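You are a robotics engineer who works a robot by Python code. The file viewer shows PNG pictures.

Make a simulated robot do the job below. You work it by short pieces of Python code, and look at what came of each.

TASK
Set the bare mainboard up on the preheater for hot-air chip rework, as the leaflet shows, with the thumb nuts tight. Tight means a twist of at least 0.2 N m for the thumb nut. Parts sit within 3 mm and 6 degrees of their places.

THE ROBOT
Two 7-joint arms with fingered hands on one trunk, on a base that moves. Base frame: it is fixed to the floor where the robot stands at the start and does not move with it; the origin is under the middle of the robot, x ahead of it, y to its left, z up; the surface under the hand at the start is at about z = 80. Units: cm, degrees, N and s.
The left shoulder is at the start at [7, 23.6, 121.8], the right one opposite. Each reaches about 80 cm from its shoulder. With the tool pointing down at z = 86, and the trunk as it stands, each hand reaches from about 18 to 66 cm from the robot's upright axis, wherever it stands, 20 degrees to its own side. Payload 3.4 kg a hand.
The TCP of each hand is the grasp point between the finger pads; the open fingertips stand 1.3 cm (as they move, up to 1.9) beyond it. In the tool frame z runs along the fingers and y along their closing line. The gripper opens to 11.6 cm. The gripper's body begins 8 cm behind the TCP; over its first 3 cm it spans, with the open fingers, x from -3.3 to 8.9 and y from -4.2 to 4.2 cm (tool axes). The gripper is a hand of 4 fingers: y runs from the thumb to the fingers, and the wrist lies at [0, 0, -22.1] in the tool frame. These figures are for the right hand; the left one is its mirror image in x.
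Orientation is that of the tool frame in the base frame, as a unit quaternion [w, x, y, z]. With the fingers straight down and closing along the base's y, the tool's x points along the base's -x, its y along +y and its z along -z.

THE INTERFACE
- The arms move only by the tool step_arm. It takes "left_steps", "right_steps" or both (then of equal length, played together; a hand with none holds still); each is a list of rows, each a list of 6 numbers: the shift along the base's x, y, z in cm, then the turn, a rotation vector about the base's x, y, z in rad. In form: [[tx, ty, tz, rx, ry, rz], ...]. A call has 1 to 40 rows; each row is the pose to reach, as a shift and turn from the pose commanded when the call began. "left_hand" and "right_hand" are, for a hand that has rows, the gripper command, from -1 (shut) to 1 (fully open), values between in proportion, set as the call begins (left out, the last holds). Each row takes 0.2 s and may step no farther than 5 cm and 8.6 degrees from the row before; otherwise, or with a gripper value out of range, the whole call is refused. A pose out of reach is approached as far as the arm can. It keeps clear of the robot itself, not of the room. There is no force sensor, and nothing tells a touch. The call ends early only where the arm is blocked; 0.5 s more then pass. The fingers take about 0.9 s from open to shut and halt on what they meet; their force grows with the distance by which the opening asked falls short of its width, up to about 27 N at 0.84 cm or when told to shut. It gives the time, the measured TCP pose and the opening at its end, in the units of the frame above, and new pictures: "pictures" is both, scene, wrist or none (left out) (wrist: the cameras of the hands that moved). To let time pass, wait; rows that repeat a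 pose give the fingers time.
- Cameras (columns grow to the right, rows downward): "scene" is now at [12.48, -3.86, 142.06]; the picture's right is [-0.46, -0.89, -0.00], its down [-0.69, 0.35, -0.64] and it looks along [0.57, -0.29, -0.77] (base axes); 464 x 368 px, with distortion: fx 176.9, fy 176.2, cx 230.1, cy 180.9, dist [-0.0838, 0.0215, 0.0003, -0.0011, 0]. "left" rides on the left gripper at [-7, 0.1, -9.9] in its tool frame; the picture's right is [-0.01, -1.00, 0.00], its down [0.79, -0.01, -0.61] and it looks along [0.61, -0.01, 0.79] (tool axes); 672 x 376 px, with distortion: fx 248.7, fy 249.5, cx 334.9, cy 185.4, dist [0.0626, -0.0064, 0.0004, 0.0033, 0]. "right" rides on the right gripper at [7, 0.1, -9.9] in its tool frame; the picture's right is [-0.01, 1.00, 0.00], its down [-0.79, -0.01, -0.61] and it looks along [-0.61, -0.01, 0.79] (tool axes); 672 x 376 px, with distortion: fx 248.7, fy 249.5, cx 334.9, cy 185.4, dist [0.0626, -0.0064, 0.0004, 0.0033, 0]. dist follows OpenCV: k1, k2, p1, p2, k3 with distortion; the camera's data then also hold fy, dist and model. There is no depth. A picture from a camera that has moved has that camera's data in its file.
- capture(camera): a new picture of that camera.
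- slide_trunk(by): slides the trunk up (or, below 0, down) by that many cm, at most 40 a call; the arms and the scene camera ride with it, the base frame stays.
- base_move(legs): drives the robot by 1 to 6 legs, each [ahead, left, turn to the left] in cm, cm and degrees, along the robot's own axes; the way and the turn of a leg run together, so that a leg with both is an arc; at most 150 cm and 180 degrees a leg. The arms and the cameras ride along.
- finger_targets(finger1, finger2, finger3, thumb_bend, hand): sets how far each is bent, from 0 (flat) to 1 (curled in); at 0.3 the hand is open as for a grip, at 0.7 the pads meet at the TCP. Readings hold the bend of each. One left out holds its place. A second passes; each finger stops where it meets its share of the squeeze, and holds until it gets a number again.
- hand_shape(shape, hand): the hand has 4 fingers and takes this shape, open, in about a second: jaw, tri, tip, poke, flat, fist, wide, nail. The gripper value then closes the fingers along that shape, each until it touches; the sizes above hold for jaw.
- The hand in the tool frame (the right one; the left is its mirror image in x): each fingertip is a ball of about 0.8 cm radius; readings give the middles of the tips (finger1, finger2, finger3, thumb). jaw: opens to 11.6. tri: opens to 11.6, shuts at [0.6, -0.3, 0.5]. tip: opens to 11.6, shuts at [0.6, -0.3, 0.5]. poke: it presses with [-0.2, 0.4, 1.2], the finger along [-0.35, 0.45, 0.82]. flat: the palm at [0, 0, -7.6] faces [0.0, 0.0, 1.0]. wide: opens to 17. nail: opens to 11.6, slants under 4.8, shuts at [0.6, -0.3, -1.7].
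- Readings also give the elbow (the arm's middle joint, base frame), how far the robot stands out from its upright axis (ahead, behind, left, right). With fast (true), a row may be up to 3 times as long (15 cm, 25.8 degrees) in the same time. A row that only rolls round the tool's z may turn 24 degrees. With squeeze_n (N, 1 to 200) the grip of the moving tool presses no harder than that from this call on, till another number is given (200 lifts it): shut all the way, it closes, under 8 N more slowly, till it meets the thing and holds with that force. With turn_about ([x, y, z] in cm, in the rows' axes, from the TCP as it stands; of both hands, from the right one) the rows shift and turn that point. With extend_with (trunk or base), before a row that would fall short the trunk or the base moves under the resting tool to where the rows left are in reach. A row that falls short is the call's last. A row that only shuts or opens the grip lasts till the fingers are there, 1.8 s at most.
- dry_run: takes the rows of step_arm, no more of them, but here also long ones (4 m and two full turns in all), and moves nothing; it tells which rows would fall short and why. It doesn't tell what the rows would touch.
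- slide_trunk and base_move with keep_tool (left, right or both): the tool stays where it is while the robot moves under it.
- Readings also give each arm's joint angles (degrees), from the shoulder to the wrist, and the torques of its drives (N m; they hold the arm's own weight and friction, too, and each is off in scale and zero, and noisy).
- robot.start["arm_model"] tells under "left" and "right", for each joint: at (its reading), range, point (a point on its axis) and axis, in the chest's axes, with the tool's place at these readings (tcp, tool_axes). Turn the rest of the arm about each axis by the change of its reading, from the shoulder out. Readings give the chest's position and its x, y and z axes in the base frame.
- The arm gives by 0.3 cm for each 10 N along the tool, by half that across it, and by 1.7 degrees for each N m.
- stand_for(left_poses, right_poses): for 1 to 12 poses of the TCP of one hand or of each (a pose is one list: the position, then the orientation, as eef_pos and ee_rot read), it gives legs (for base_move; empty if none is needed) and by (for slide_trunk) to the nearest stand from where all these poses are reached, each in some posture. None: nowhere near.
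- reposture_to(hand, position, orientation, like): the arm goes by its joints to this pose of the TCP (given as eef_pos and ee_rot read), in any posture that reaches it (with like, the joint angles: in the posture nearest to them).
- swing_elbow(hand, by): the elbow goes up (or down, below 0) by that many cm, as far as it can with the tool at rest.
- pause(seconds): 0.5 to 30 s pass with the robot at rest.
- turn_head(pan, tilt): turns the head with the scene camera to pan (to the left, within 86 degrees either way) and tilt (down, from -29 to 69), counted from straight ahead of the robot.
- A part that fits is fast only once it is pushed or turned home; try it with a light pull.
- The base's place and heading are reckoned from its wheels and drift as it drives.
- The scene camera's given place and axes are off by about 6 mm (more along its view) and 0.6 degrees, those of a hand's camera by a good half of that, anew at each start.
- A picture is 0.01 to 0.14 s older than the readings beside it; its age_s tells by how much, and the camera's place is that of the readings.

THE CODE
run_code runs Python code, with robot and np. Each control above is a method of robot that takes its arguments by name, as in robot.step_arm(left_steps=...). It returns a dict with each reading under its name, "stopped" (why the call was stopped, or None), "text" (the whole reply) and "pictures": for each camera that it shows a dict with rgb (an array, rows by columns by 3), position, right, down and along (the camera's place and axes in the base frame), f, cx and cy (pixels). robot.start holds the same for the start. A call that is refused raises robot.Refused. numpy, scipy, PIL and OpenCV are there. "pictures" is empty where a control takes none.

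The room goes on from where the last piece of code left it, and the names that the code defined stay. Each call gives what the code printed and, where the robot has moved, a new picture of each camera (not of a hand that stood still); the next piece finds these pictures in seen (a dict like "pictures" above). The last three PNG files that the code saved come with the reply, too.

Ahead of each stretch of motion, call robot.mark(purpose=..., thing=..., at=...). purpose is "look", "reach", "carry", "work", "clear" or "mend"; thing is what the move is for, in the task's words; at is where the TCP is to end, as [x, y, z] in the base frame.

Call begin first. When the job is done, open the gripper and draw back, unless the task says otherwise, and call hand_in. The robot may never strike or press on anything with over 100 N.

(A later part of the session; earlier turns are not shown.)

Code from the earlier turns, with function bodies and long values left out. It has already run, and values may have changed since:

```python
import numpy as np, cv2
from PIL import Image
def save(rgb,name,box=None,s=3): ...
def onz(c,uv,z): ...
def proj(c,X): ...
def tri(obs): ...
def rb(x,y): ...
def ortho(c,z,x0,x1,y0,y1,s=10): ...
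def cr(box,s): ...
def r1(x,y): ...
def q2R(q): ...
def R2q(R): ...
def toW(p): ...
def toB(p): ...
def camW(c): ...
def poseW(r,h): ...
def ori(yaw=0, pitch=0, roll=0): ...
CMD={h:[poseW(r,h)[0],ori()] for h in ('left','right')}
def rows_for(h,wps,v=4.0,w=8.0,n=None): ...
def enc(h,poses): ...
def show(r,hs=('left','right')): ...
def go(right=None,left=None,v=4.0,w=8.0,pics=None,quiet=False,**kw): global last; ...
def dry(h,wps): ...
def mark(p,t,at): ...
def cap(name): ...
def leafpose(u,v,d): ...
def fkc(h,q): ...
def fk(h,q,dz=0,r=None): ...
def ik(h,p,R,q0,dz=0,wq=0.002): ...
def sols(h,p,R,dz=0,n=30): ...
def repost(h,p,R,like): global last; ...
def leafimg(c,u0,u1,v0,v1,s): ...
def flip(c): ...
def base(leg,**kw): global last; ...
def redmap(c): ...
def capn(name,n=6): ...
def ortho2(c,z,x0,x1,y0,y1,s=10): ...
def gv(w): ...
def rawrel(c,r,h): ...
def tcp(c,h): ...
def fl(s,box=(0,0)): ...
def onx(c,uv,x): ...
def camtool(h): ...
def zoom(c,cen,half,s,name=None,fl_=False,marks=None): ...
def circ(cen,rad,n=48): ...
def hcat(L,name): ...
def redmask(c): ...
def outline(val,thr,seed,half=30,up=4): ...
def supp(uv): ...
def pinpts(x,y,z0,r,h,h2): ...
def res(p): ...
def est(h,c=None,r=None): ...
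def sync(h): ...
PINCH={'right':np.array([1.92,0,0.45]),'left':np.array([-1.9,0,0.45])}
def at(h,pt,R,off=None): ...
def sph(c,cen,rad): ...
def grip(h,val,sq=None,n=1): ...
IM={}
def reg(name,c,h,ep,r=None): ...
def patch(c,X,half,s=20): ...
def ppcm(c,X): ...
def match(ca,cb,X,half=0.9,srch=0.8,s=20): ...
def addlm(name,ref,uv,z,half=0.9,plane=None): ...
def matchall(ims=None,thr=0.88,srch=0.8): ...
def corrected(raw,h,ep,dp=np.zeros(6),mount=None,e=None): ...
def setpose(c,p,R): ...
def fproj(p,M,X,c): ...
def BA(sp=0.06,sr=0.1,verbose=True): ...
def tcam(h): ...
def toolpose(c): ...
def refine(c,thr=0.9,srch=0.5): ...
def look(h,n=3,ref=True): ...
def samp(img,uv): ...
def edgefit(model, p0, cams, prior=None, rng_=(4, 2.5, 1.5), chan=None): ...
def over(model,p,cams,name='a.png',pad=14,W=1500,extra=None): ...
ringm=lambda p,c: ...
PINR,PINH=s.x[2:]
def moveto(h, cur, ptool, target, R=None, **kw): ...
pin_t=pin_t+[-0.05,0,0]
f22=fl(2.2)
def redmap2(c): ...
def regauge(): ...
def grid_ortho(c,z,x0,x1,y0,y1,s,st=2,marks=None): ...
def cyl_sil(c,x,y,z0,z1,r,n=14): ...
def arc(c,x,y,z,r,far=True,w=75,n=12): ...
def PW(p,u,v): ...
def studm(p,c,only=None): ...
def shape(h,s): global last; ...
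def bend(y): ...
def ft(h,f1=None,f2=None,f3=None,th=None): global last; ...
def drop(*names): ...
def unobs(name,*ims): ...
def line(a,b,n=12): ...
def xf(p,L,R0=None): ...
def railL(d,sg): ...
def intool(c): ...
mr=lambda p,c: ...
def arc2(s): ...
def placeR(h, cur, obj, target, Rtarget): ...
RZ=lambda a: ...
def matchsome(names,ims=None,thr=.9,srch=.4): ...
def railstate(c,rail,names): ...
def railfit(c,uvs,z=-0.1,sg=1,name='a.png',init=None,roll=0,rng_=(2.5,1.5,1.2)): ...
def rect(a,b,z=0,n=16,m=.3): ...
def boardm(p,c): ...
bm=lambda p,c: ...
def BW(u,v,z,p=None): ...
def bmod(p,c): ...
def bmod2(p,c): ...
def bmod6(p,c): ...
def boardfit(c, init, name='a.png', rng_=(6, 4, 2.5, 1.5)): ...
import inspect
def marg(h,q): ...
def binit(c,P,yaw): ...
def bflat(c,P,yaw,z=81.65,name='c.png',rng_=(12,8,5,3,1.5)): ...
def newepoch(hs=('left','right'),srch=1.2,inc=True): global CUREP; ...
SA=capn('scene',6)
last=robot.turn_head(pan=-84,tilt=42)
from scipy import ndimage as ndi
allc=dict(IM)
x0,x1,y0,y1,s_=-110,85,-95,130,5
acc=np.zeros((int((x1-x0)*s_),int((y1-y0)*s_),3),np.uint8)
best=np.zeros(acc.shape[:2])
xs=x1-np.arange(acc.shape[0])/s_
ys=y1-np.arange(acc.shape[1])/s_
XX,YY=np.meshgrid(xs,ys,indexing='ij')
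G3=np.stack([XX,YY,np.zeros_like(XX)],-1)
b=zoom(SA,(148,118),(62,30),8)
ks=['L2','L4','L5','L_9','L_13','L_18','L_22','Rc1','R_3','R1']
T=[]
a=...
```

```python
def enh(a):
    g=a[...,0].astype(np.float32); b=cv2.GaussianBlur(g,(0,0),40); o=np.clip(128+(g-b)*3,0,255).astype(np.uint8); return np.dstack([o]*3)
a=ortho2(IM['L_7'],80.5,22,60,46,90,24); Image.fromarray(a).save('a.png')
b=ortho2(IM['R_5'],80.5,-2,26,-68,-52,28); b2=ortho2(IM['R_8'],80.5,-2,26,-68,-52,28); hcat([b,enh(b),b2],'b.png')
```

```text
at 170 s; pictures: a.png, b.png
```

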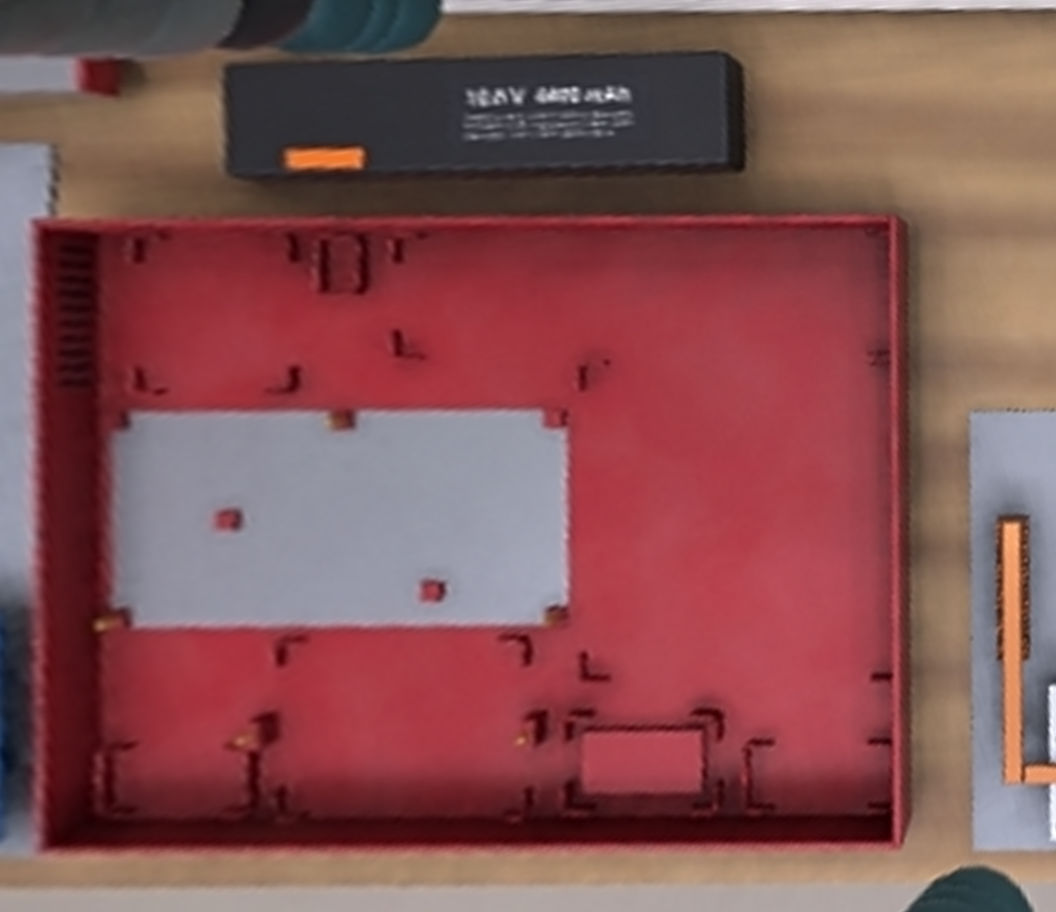

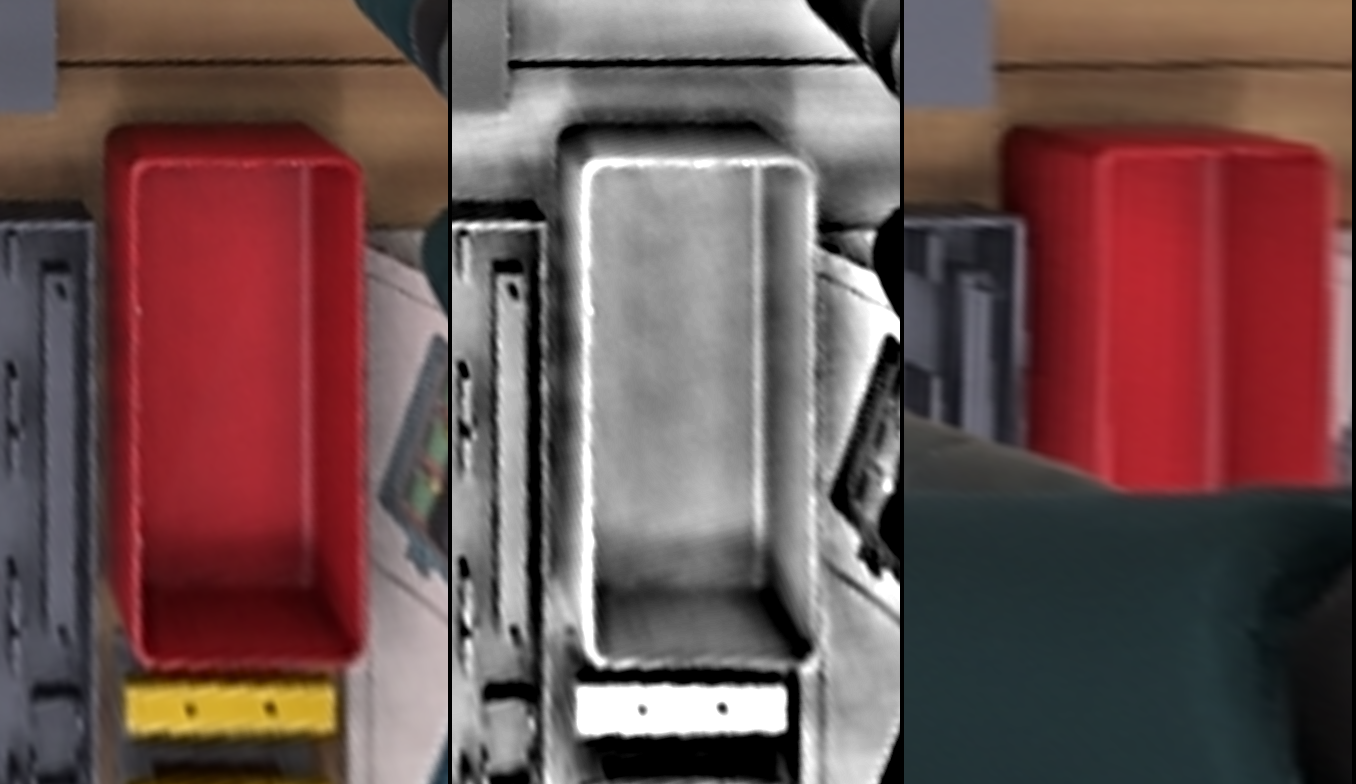

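```python
def trunk(by,**kw):
    global last
    r=robot.slide_trunk(by=by,**kw); last=r
    for h in CMD:
        if kw.get('keep_tool') not in (h,'both'): CMD[h]=[CMD[h][0]+[0,0,by],CMD[h][1]]
    print(r['stopped'],r['trunk travel left (down, up)']); show(r); return r
mark('look','support pin',[40.3,72,100])
trunk(14)
last=robot.turn_head(pan=12,tilt=48)
base([0,82,0])
SC=capn('scene',8); save(SC['rgb'],'a.png',None,3.3)
cL2=capn('left',3); save(flip(cL2),'b.png',None,2.2)
```

```text
None [-87.1, 6.9]
left pos [40.22 -8.55 99.53] err [-0.08 -0.55 -0.47] rot err [-0.13 -0.16 -0.13] w 3.06 bend [0.59, 0.6, 0.59, 0.59] J [69.4, -2.3, -89.7, 63.4, -103.5, 84.0, 66.7]
right pos [ 25.18 -15.63  96.12] err [-0.27 -0.63  0.12] rot err [ 0.21  0.17 -0.22] w 9.36 bend [0.01, 0.0, 0.65, 0.65] J [46.8, 52.9, -91.7, 134.2, 35.9, -82.1, 85.5]
None [ 15.86 -11.53  -9.1 ] [29.44 71.75 -9.6 ] W [-4.11 83.3   0.  ] -0.5
left pos [40.47 75.75 99.69] err [-0.01 -0.24 -0.31] rot err [-0.23 -0.08  0.05] w 3.06 bend [0.59, 0.6, 0.59, 0.59] J [69.5, -2.3, -89.6, 63.5, -103.5, 84.0, 66.8]
right pos [25.35 68.73 96.08] err [-0.22 -0.39  0.08] rot err [ 0.23  0.17 -0.04] w 9.36 bend [0.01, 0.0, 0.65, 0.65] J [46.8, 53.0, -91.6, 134.3, 36.0, -82.2, 85.6]
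at 179 s; pictures: scene, right, left, a.png, b.png
```

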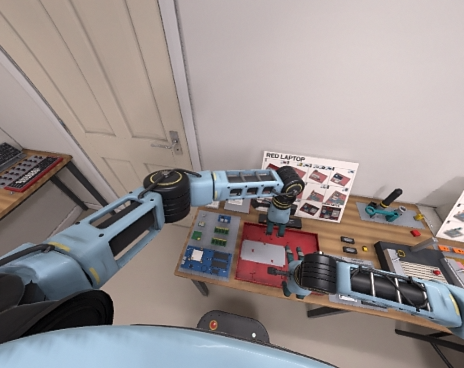

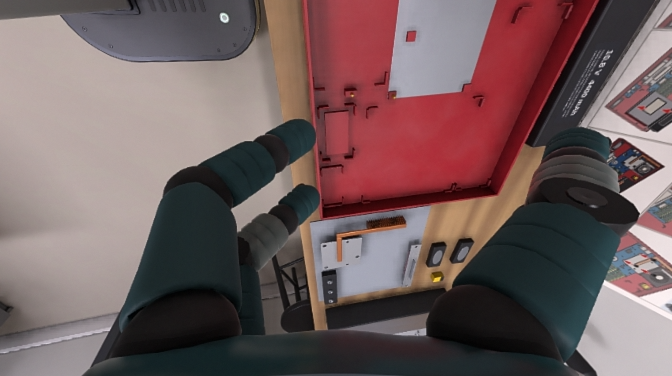

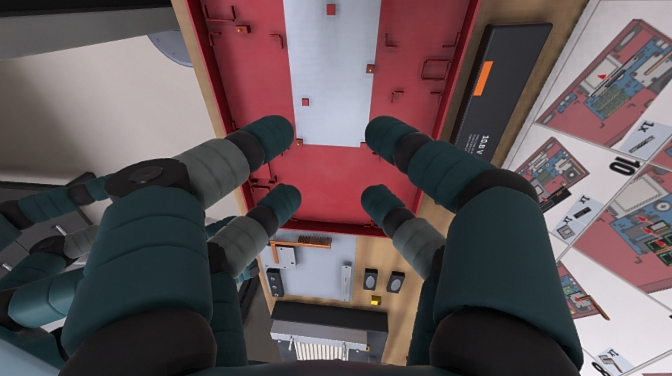

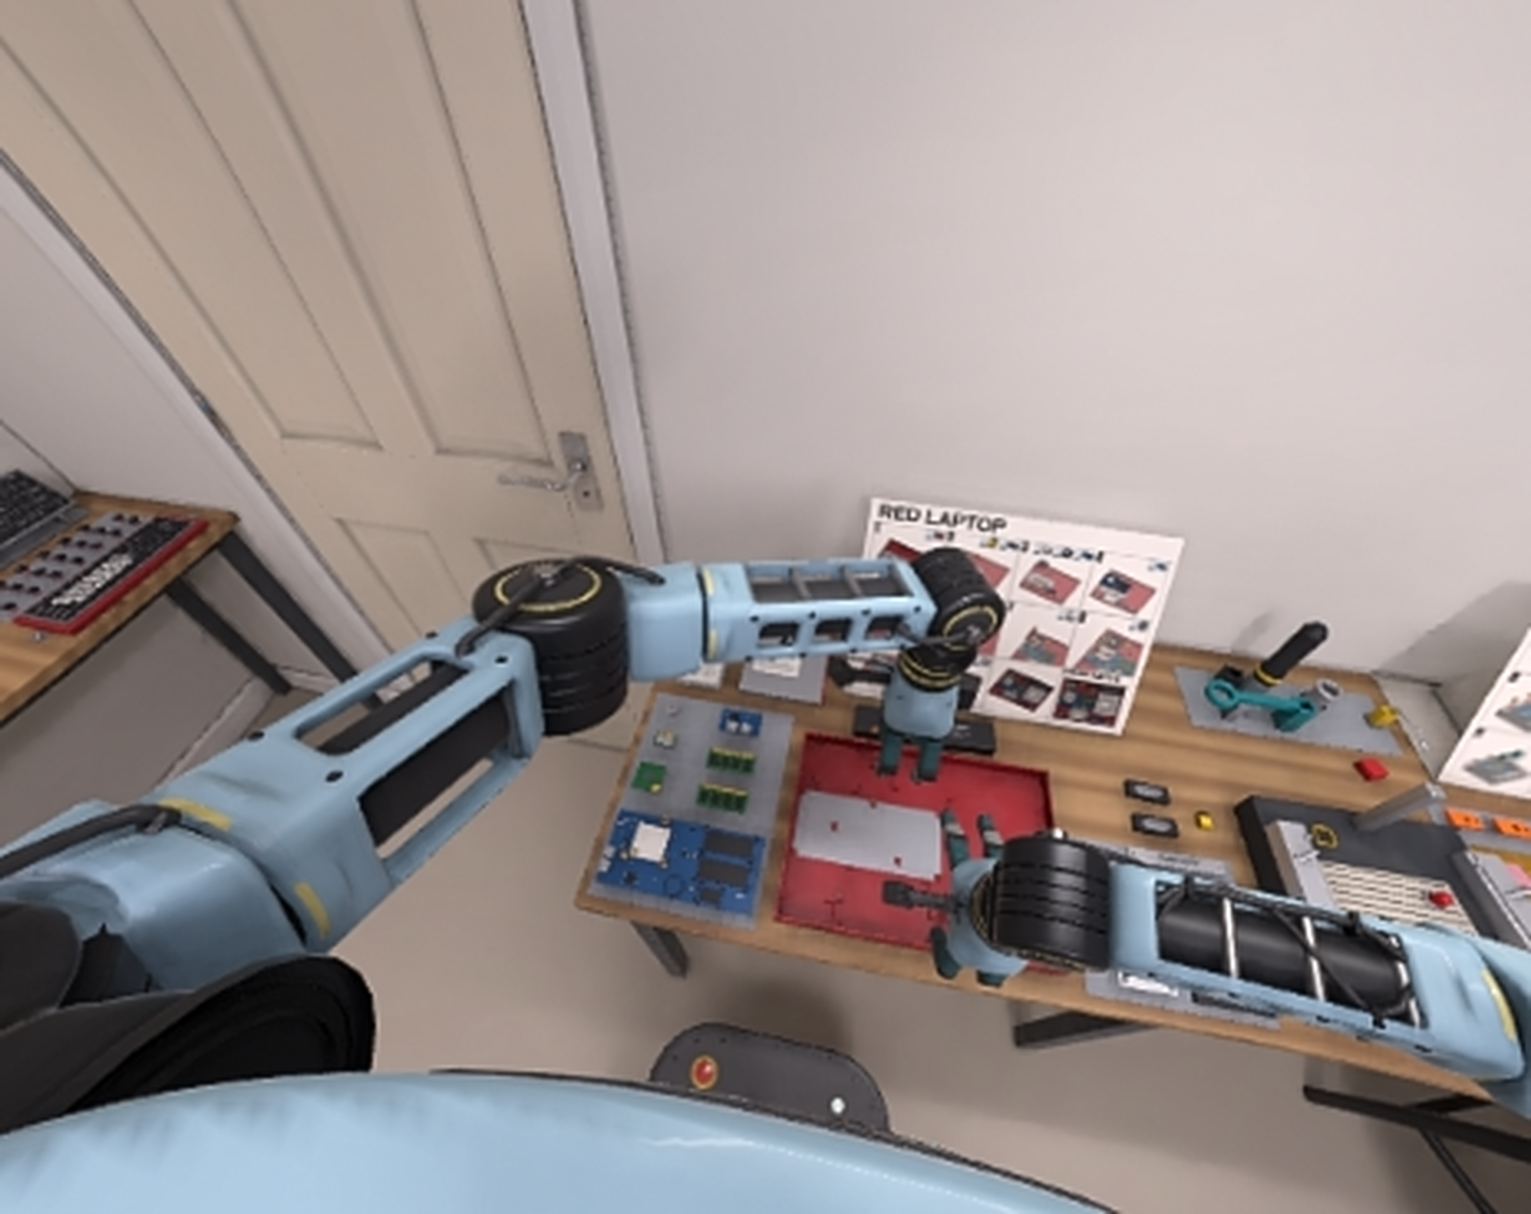

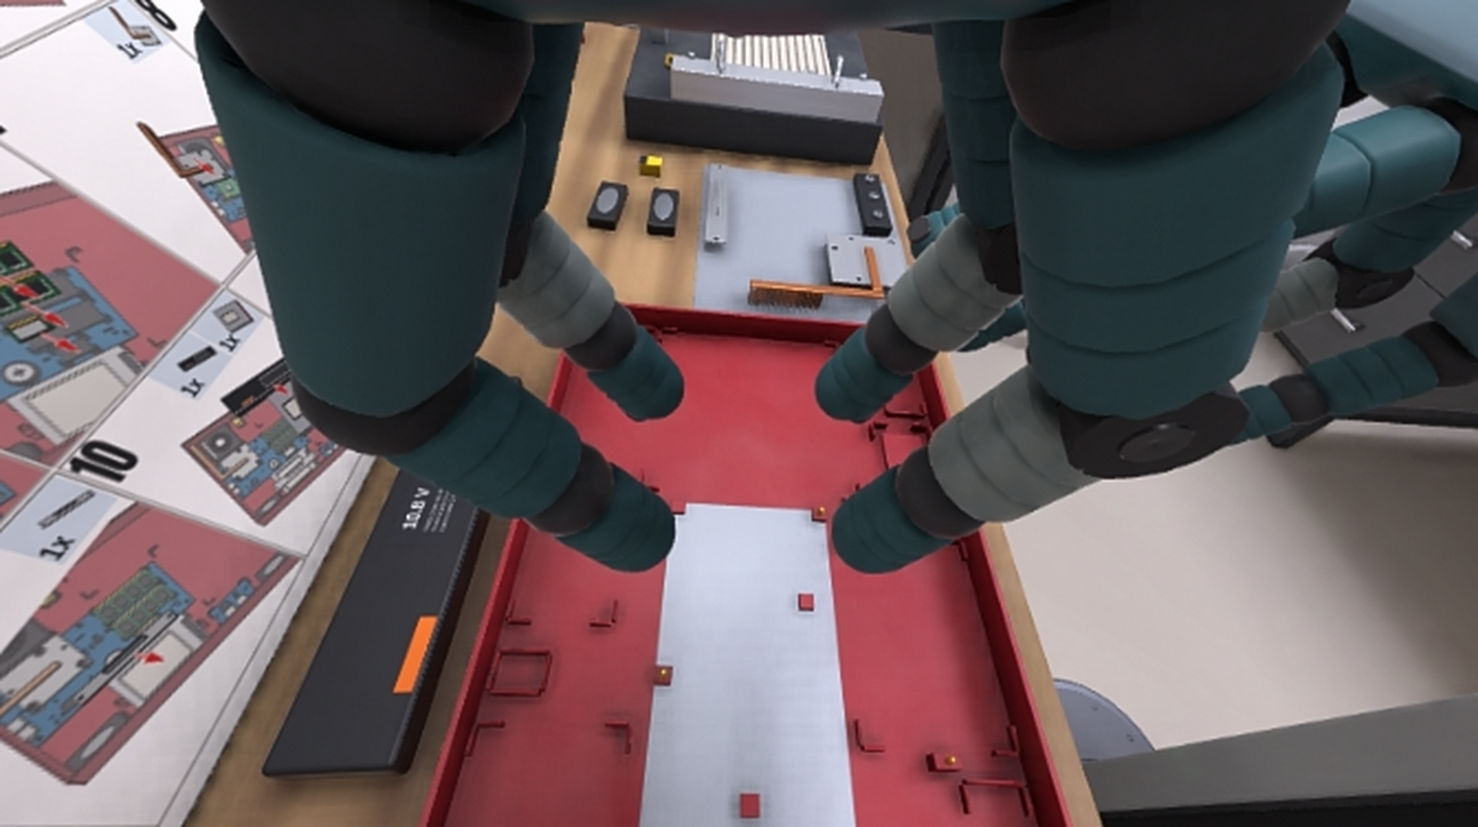

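```python
print('fan base',onz(SA,np.array([[180,778],[230,765],[135,795]])/3.3,0))
print('fan head',onz(SA,np.array([[60,680]])/3.3,60))
print('cabinet',onz(cL2,np.array([[671-1275/2.2,375-445/2.2],[671-1470/2.2,375-425/2.2]]),0))
print('back wall',onz(IM['L_14'],np.array([[671-820/2.2,375-86/2.2]]),0))
print('table leg',onz(IM['L_9'],np.array([[671-185/2.2,375-160/2.2]]),0))
print(last['stands out'])
```

```text
fan base [[-104.93  183.19    0.  ]
 [ -91.22  181.87    0.  ]
 [-116.04  181.91    0.  ]]
fan head [[-91.06 155.62  60.  ]]
cabinet [[-112.48   -4.6     0.  ]
 [-174.47  -16.55   -0.  ]]
back wall [[-200.78   62.12   -0.  ]]
table leg [[-143.22  218.21    0.  ]]
[52.0, 26.3, 28.8, 50.1]
at 179 s; pictures: none, as the robot has not moved
```

```python
mark('look','support pin',[0,82,100])
base([-40,6,0])
SD=capn('scene',10); save(SD['rgb'],'a.png',None,3.3)
uv=proj(SD,np.array([[68,95,80.]]))[0]; zoom(SD,uv,(50,30),12,'b.png')
```

```text
None [29.44 71.75 -9.6 ] [ -9.52  85.13 -10.3 ] W [-44.69  90.35   0.  ] -1.200000000000001
left pos [-0.29 82.3  99.59] err [-0.09 -0.2  -0.41] rot err [-0.16 -0.16  0.59] w 3.06 bend [0.59, 0.6, 0.59, 0.59] J [69.5, -2.3, -89.7, 63.6, -103.5, 84.0, 66.9]
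right pos [-15.44  75.39  96.1 ] err [-0.24 -0.42  0.1 ] rot err [0.35 0.25 0.26] w 9.36 bend [0.01, 0.0, 0.65, 0.65] J [46.8, 53.0, -91.7, 134.4, 35.9, -82.2, 85.6]
b.png origin 203 120 scale 12
at 182 s; pictures: scene, right, left, a.png, b.png
```

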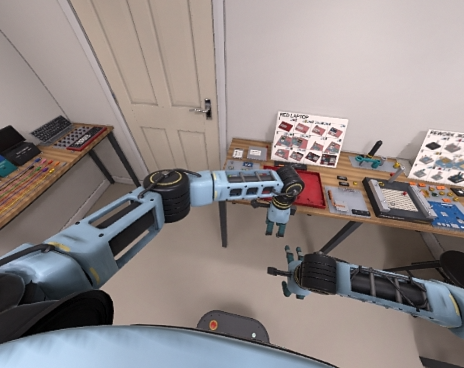

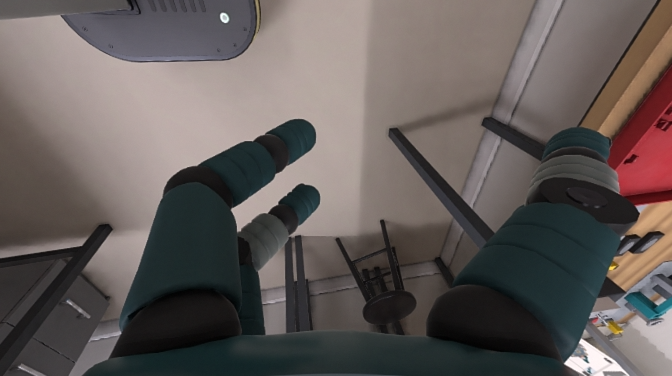

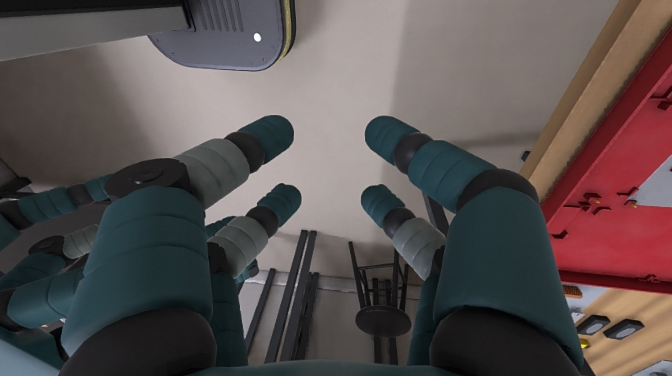

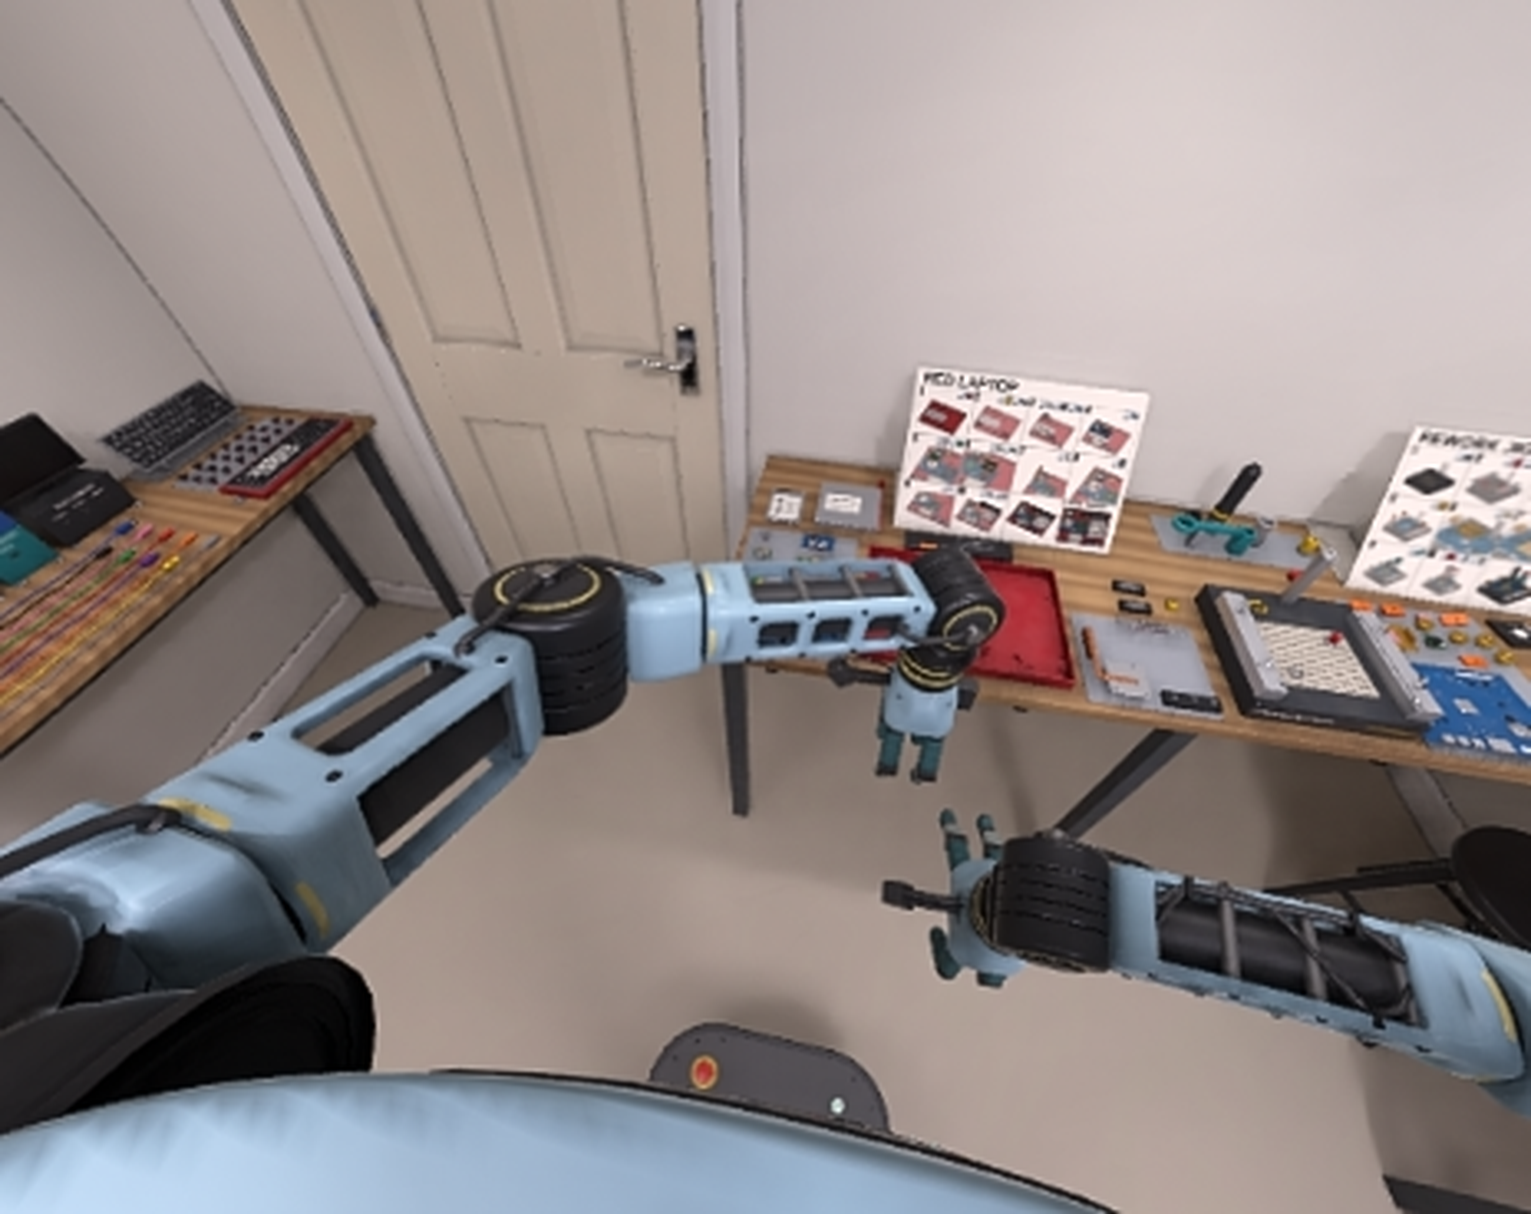

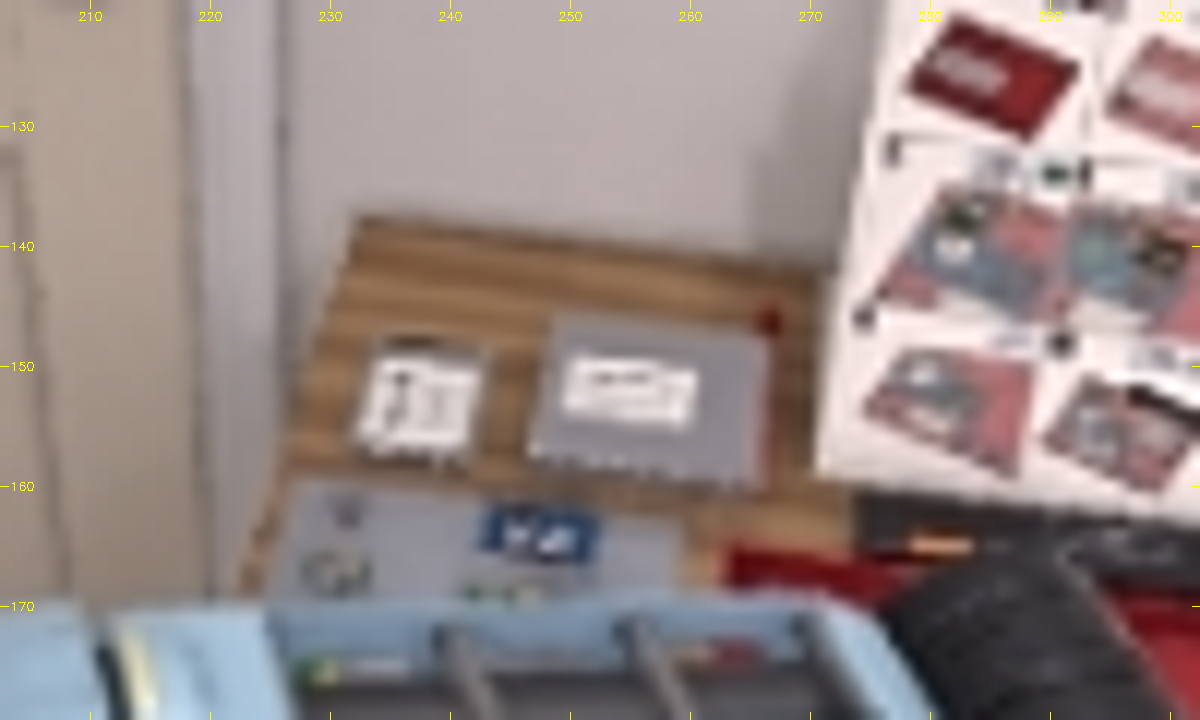

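```python
print('pin',onz(SD,np.array([[266.5,146.3]]),81.1))
print('leaflet BL',onz(SD,np.array([[270.5,159.0]]),80.2),'drive corners',onz(SD,np.array([[248.5,145.8],[266.8,147.3],[265.8,159.3],[246.5,157.3]]),81.3))
print('table corner',onz(SD,np.array([[232.3,137.3]]),80))
print('check chassis',onz(SD,np.array([[263,165.2]]),83),'L7',onz(IM['L_7'],np.array([[671-936/2.2,375-241/2.2]]),83))
print('leaflet top-left',tri([SD,SA],[np.array([919,366])/3.3,np.array([904,443])/3.3]) if True else '')
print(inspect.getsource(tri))
print(PINCH)
```

```text
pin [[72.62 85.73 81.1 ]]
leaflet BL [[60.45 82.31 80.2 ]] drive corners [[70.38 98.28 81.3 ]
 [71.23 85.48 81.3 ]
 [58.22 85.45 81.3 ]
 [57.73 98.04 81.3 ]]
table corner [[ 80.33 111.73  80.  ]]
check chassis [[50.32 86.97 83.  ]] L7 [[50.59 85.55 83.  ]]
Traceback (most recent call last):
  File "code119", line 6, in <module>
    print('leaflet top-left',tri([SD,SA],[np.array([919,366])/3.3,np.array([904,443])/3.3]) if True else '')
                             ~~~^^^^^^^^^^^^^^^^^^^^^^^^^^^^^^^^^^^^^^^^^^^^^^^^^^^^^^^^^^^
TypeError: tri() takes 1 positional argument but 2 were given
at 182 s; pictures: none, as the robot has not moved
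```

```python
b1=np.array(last['robot x, y, heading']); bW=toW([b1[0],b1[1],0]); print(bW)
Rg=ori(152,-25); Pg=at('left',[72.5,85.7,81.5],Rg); print(Pg,PINCH,Rg.apply([0,0,1]),Rg.apply([-7,0,-9.9]))
ql=np.array(last['left_joint angles']); qr=np.array(last['right_joint angles'])
for bx,by in [(10,68),(10,72),(12,66)]:
    s=np.array([bx,by,0])-bW; print(bx,by)
    for P,dz in ((Pg,-14),(Pg-8*Rg.apply([0,0,1])+[0,2,0],-14),(Pg-8*Rg.apply([0,0,1])+[0,2,14],0)):
        q,e=ik('left',P-s,Rg,ql,dz); print('  ',round(e,2),np.round(q),np.round(fk('left',q,dz)[2][3:]+s).tolist())
q,e=ik('right',CMD['right'][0]+[5,-8,10],ori(-90),qr); print(e,q.round())
```

```text
[-44.69  90.35   0.  ]
[73.85 84.98 82.71] {'right': array([1.92, 0.  , 0.45]), 'left': array([-1.9 ,  0.  ,  0.45])} [ 0.37 -0.2  -0.91] [-9.3   4.94  6.01]
10 68
   0.0 [  61.   31.  -78.   63. -113.   51.   95.] [[39.0, 103.0, 111.0], [49.0, 100.0, 108.0], [66.0, 89.0, 103.0], [68.0, 88.0, 98.0]]
   0.0 [  64.   46.  -74.   83. -111.   60.  100.] [[37.0, 109.0, 114.0], [46.0, 105.0, 112.0], [63.0, 93.0, 110.0], [65.0, 92.0, 105.0]]
   0.0 [  64.   46.  -74.   83. -111.   60.  100.] [[37.0, 109.0, 128.0], [46.0, 105.0, 126.0], [63.0, 93.0, 124.0], [65.0, 92.0, 119.0]]
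10 72
   0.0 [  62.   26.  -78.   61. -116.   52.  100.] [[40.0, 104.0, 111.0], [49.0, 101.0, 107.0], [66.0, 89.0, 103.0], [68.0, 88.0, 98.0]]
   0.0 [  64.   41.  -74.   83. -115.   61.  105.] [[38.0, 111.0, 113.0], [47.0, 106.0, 112.0], [63.0, 93.0, 110.0], [65.0, 92.0, 105.0]]
   0.0 [  64.   41.  -74.   83. -115.   61.  105.] [[38.0, 111.0, 127.0], [47.0, 106.0, 126.0], [63.0, 93.0, 124.0], [65.0, 92.0, 119.0]]
12 66
   0.0 [  59.   37.  -77.   71. -114.   51.   97.] [[40.0, 103.0, 111.0], [49.0, 100.0, 108.0], [66.0, 89.0, 103.0], [68.0, 88.0, 98.0]]
   0.0 [  63.   52.  -75.   89. -111.   59.  100.] [[37.0, 109.0, 114.0], [46.0, 105.0, 112.0], [63.0, 93.0, 110.0], [65.0, 92.0, 105.0]]
   0.0 [  63.   52.  -75.   89. -111.   59.  100.] [[37.0, 109.0, 128.0], [46.0, 105.0, 126.0], [63.0, 93.0, 124.0], [65.0, 92.0, 119.0]]
0.0009544474745369897 [ 60.  67. -75. 131.  72. -88.  62.]
at 182 s; pictures: none, as the robot has not moved
```

```python
mark('reach','support pin',[68.5,92,92])
base([54.9,-21.8,1.2])
pr=CMD['right'][0]
go(left=[([58,90,105],ori(135,-15)),([68.0,92.5,106],Rg)],right=[(pr+[5,-8,10],ori(-90))],left_hand=gv(5.0))
s=capn('scene',4); save(s['rgb'],'a.png',None,3)
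c=look('left',ref=False); save(flip(c),'b.png',None,2.2)
```

```text
None [ -9.52  85.13 -10.3 ] [40.37 54.3  -9.2 ] W [ 9.45 67.8   0.  ] -0.09999999999999964
left pos [53.8  60.7  99.63] err [-0.28 -0.1  -0.37] rot err [-0.12 -0.16  0.13] w 3.06 bend [0.59, 0.6, 0.59, 0.59] J [69.5, -2.2, -89.7, 63.7, -103.5, 84.0, 66.9]
right pos [38.59 53.71 96.17] err [-0.62 -0.12  0.17] rot err [0.19 0.17 0.04] w 9.36 bend [0.01, 0.0, 0.65, 0.65] J [46.8, 52.9, -91.7, 134.5, 35.9, -82.3, 85.7]
right pos [ 43.63  45.92 106.24] err [-0.59  0.09  0.24] rot err [0.24 0.1  0.18] w 9.36 bend [0.01, 0.0, 0.65, 0.65] J [59.8, 68.1, -75.6, 132.9, 72.8, -87.1, 63.5]
left pos [ 67.77  92.67 105.58] err [-0.23  0.17 -0.42] rot err [-0.22 -0.3   0.14] w 4.95 bend [0.53, 0.53, 0.53, 0.53] J [65.3, 54.6, -75.6, 91.0, -107.9, 59.1, 98.5]
L_61 tcp [ 67.56  92.82 105.63] -cmd [-0.44  0.32 -0.37] [ 0.01 -0.15  0.12] fit None
at 188 s; pictures: scene, right, left, a.png, b.png
```

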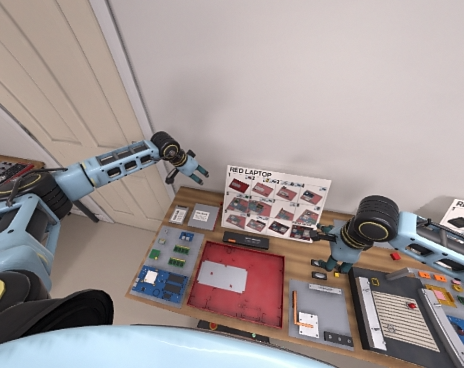

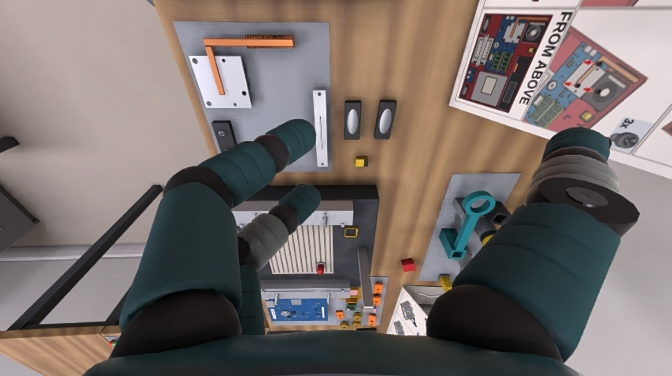

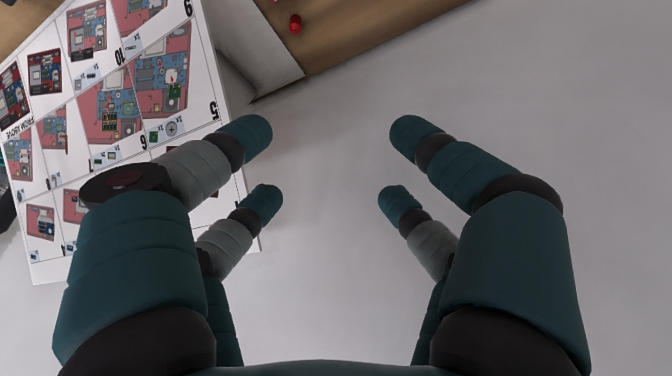

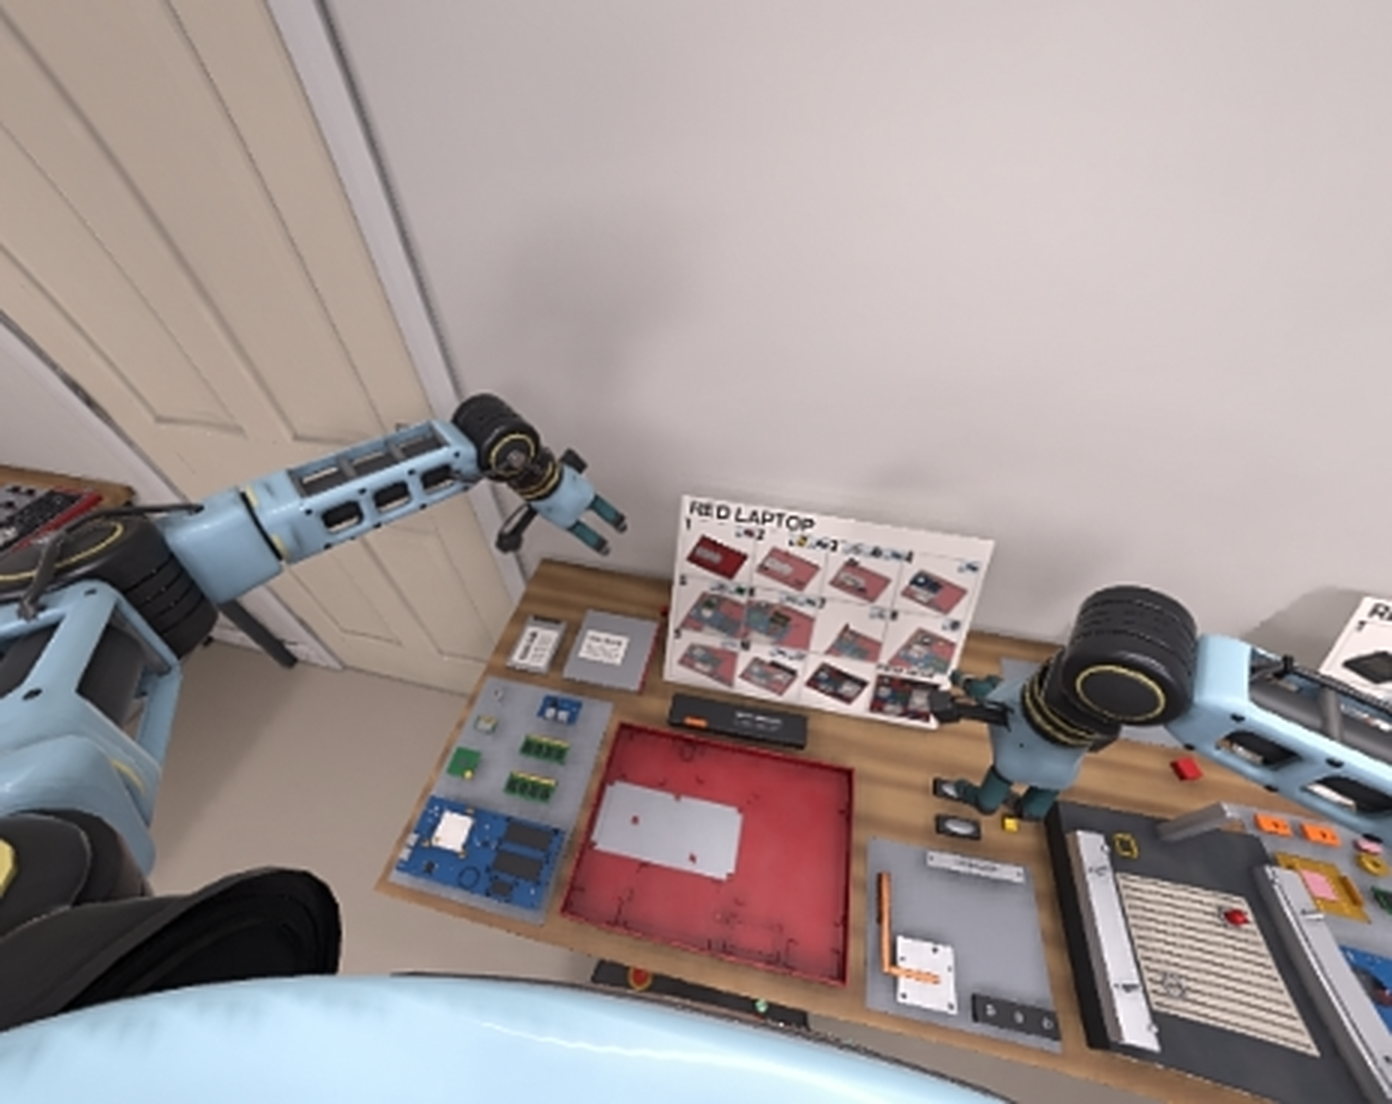

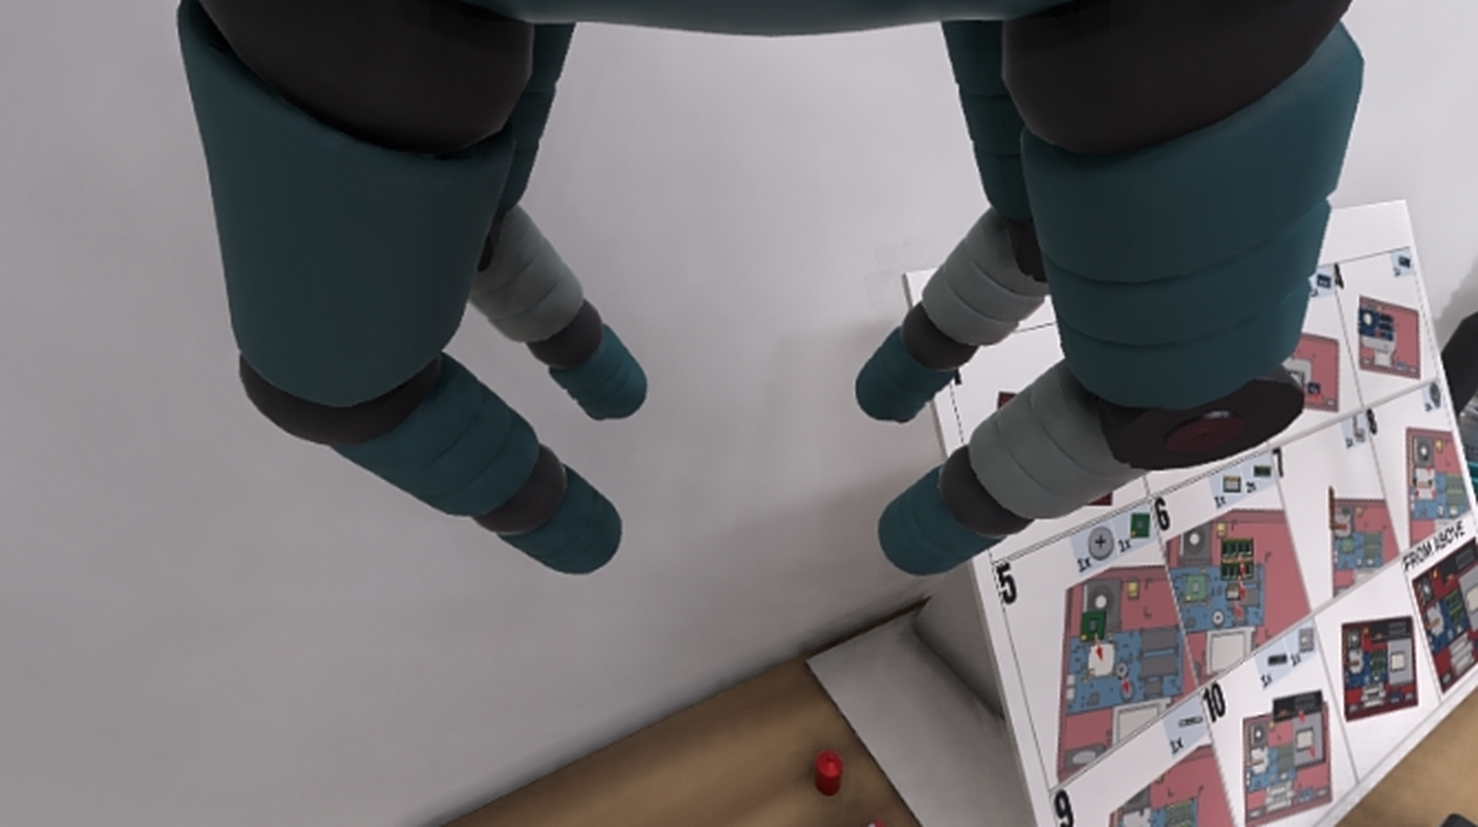

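```python
cP1=c
trunk(-14)
cP2=look('left',ref=False); save(flip(cP2),'b.png',None,2.2)
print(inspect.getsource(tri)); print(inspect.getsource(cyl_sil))
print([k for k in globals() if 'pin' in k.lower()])
```

```text
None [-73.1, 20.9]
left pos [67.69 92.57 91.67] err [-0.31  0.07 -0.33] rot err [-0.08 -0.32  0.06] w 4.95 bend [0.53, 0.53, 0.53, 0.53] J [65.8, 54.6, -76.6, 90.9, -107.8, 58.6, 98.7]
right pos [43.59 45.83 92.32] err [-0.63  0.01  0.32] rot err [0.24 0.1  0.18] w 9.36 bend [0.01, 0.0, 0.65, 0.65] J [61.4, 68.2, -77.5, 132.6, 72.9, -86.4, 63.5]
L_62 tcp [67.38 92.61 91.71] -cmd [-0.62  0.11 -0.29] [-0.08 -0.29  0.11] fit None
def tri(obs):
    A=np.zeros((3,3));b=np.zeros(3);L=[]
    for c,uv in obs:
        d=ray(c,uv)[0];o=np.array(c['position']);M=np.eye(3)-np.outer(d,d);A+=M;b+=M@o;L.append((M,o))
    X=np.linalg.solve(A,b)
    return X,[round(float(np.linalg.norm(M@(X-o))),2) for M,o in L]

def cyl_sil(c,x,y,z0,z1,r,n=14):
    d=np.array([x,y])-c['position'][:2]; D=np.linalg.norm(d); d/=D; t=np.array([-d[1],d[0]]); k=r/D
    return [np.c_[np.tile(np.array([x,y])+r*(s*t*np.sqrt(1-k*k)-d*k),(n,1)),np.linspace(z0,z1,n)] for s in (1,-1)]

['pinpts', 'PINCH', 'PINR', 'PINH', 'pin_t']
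at 191 s; pictures: scene, right, left, b.png
```

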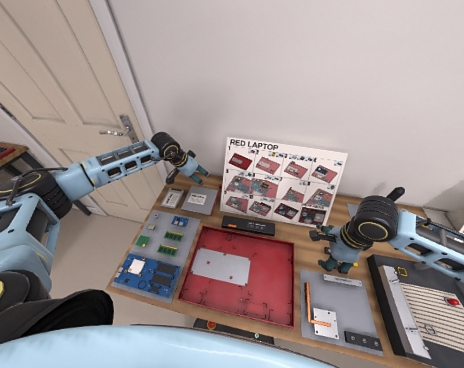

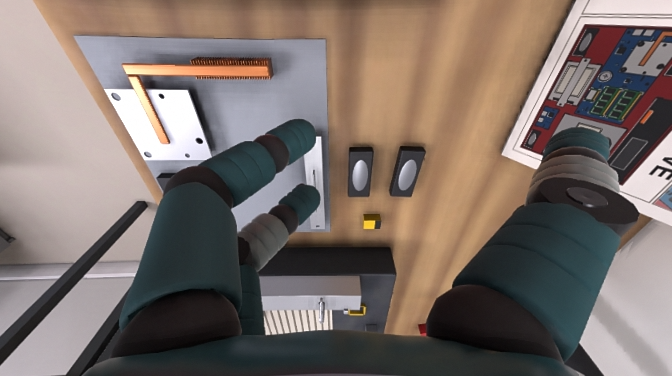

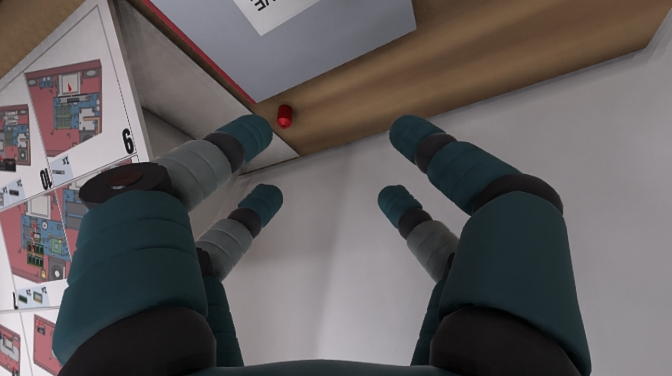

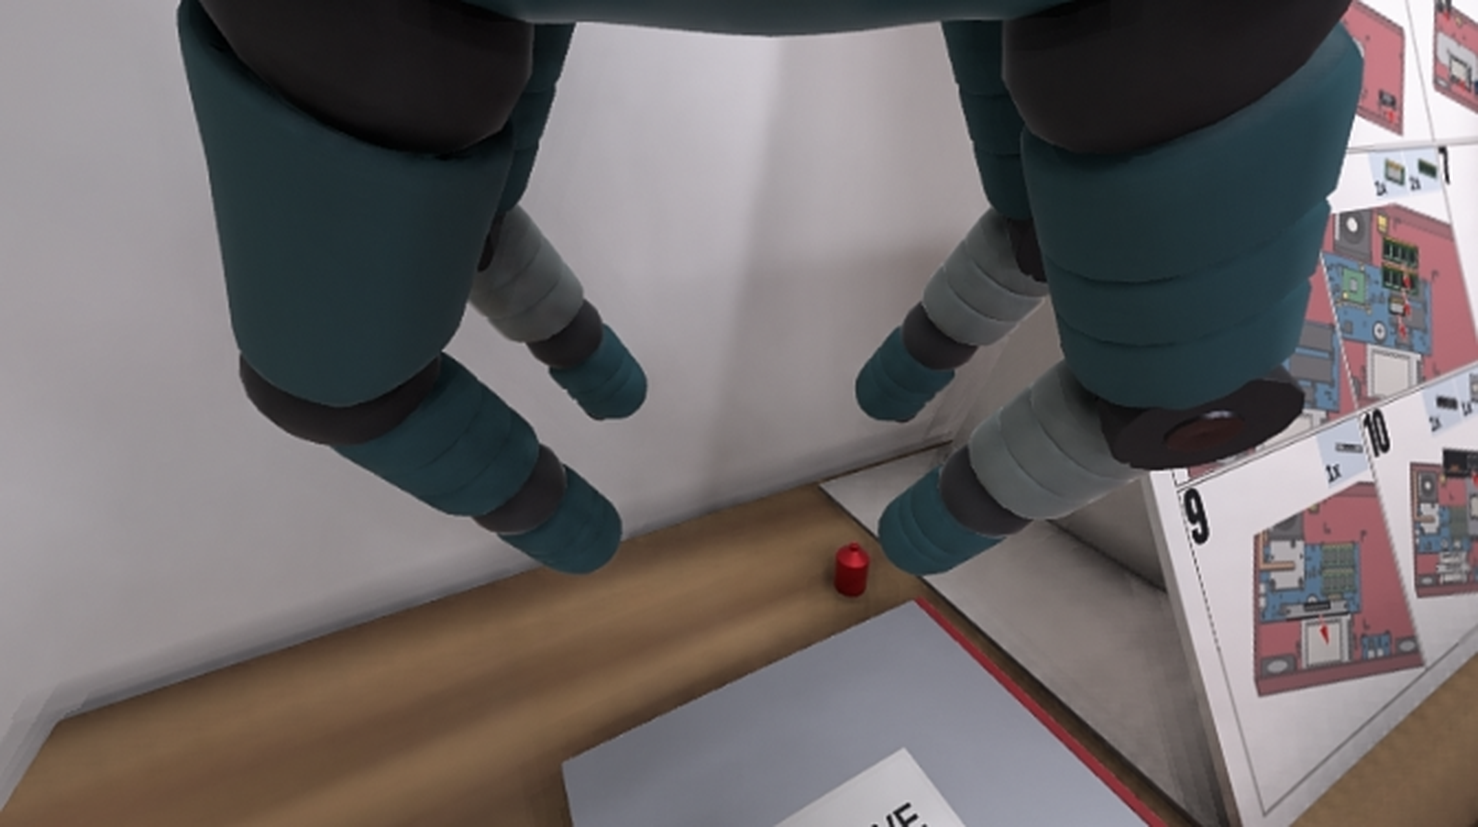

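```python
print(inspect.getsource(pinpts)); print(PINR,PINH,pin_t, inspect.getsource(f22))
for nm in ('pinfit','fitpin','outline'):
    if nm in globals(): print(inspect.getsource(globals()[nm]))
print('tip',tri([(cP1,f22([[831,752]])[0]),(cP2,f22([[855,546]])[0])]))
print('base',onz(cP1,f22([[828,783]]),80.0),onz(cP2,f22([[850,586]]),80.0))
print('drive corner',tri([(cP1,f22([[879,820]])[0]),(cP2,f22([[919,599]])[0])]),onz(cP2,f22([[919,599],[563,763]]),81.3))
print('plate corner',tri([(cP1,f22([[805,661]])[0]),(cP2,f22([[819,484]])[0])]),onz(cP2,f22([[1140,770]]),80.3))
a=zoom(cP2,(284,116),(25,20),14); b=zoom(cP1,(295,24),(25,20),14); hcat([a,b],'a.png')
```

```text
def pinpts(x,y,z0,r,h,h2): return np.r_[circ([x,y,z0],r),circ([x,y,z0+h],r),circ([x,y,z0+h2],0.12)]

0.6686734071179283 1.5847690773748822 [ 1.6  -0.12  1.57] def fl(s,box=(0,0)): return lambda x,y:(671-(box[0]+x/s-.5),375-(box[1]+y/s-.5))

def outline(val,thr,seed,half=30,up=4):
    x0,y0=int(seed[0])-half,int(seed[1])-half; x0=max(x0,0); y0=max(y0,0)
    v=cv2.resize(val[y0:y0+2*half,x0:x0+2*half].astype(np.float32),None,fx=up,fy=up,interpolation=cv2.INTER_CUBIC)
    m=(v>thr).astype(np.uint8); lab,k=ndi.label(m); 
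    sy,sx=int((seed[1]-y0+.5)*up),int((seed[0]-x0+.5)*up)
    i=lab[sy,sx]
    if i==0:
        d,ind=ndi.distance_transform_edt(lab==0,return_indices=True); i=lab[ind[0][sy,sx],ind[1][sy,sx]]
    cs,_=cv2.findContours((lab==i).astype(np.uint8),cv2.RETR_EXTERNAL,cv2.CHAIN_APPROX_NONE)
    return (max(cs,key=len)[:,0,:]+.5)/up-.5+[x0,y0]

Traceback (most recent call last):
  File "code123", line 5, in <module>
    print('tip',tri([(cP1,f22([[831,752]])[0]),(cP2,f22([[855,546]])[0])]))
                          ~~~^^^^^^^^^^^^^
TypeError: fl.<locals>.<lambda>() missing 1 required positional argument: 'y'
at 191 s; pictures: none, as the robot has not moved
```

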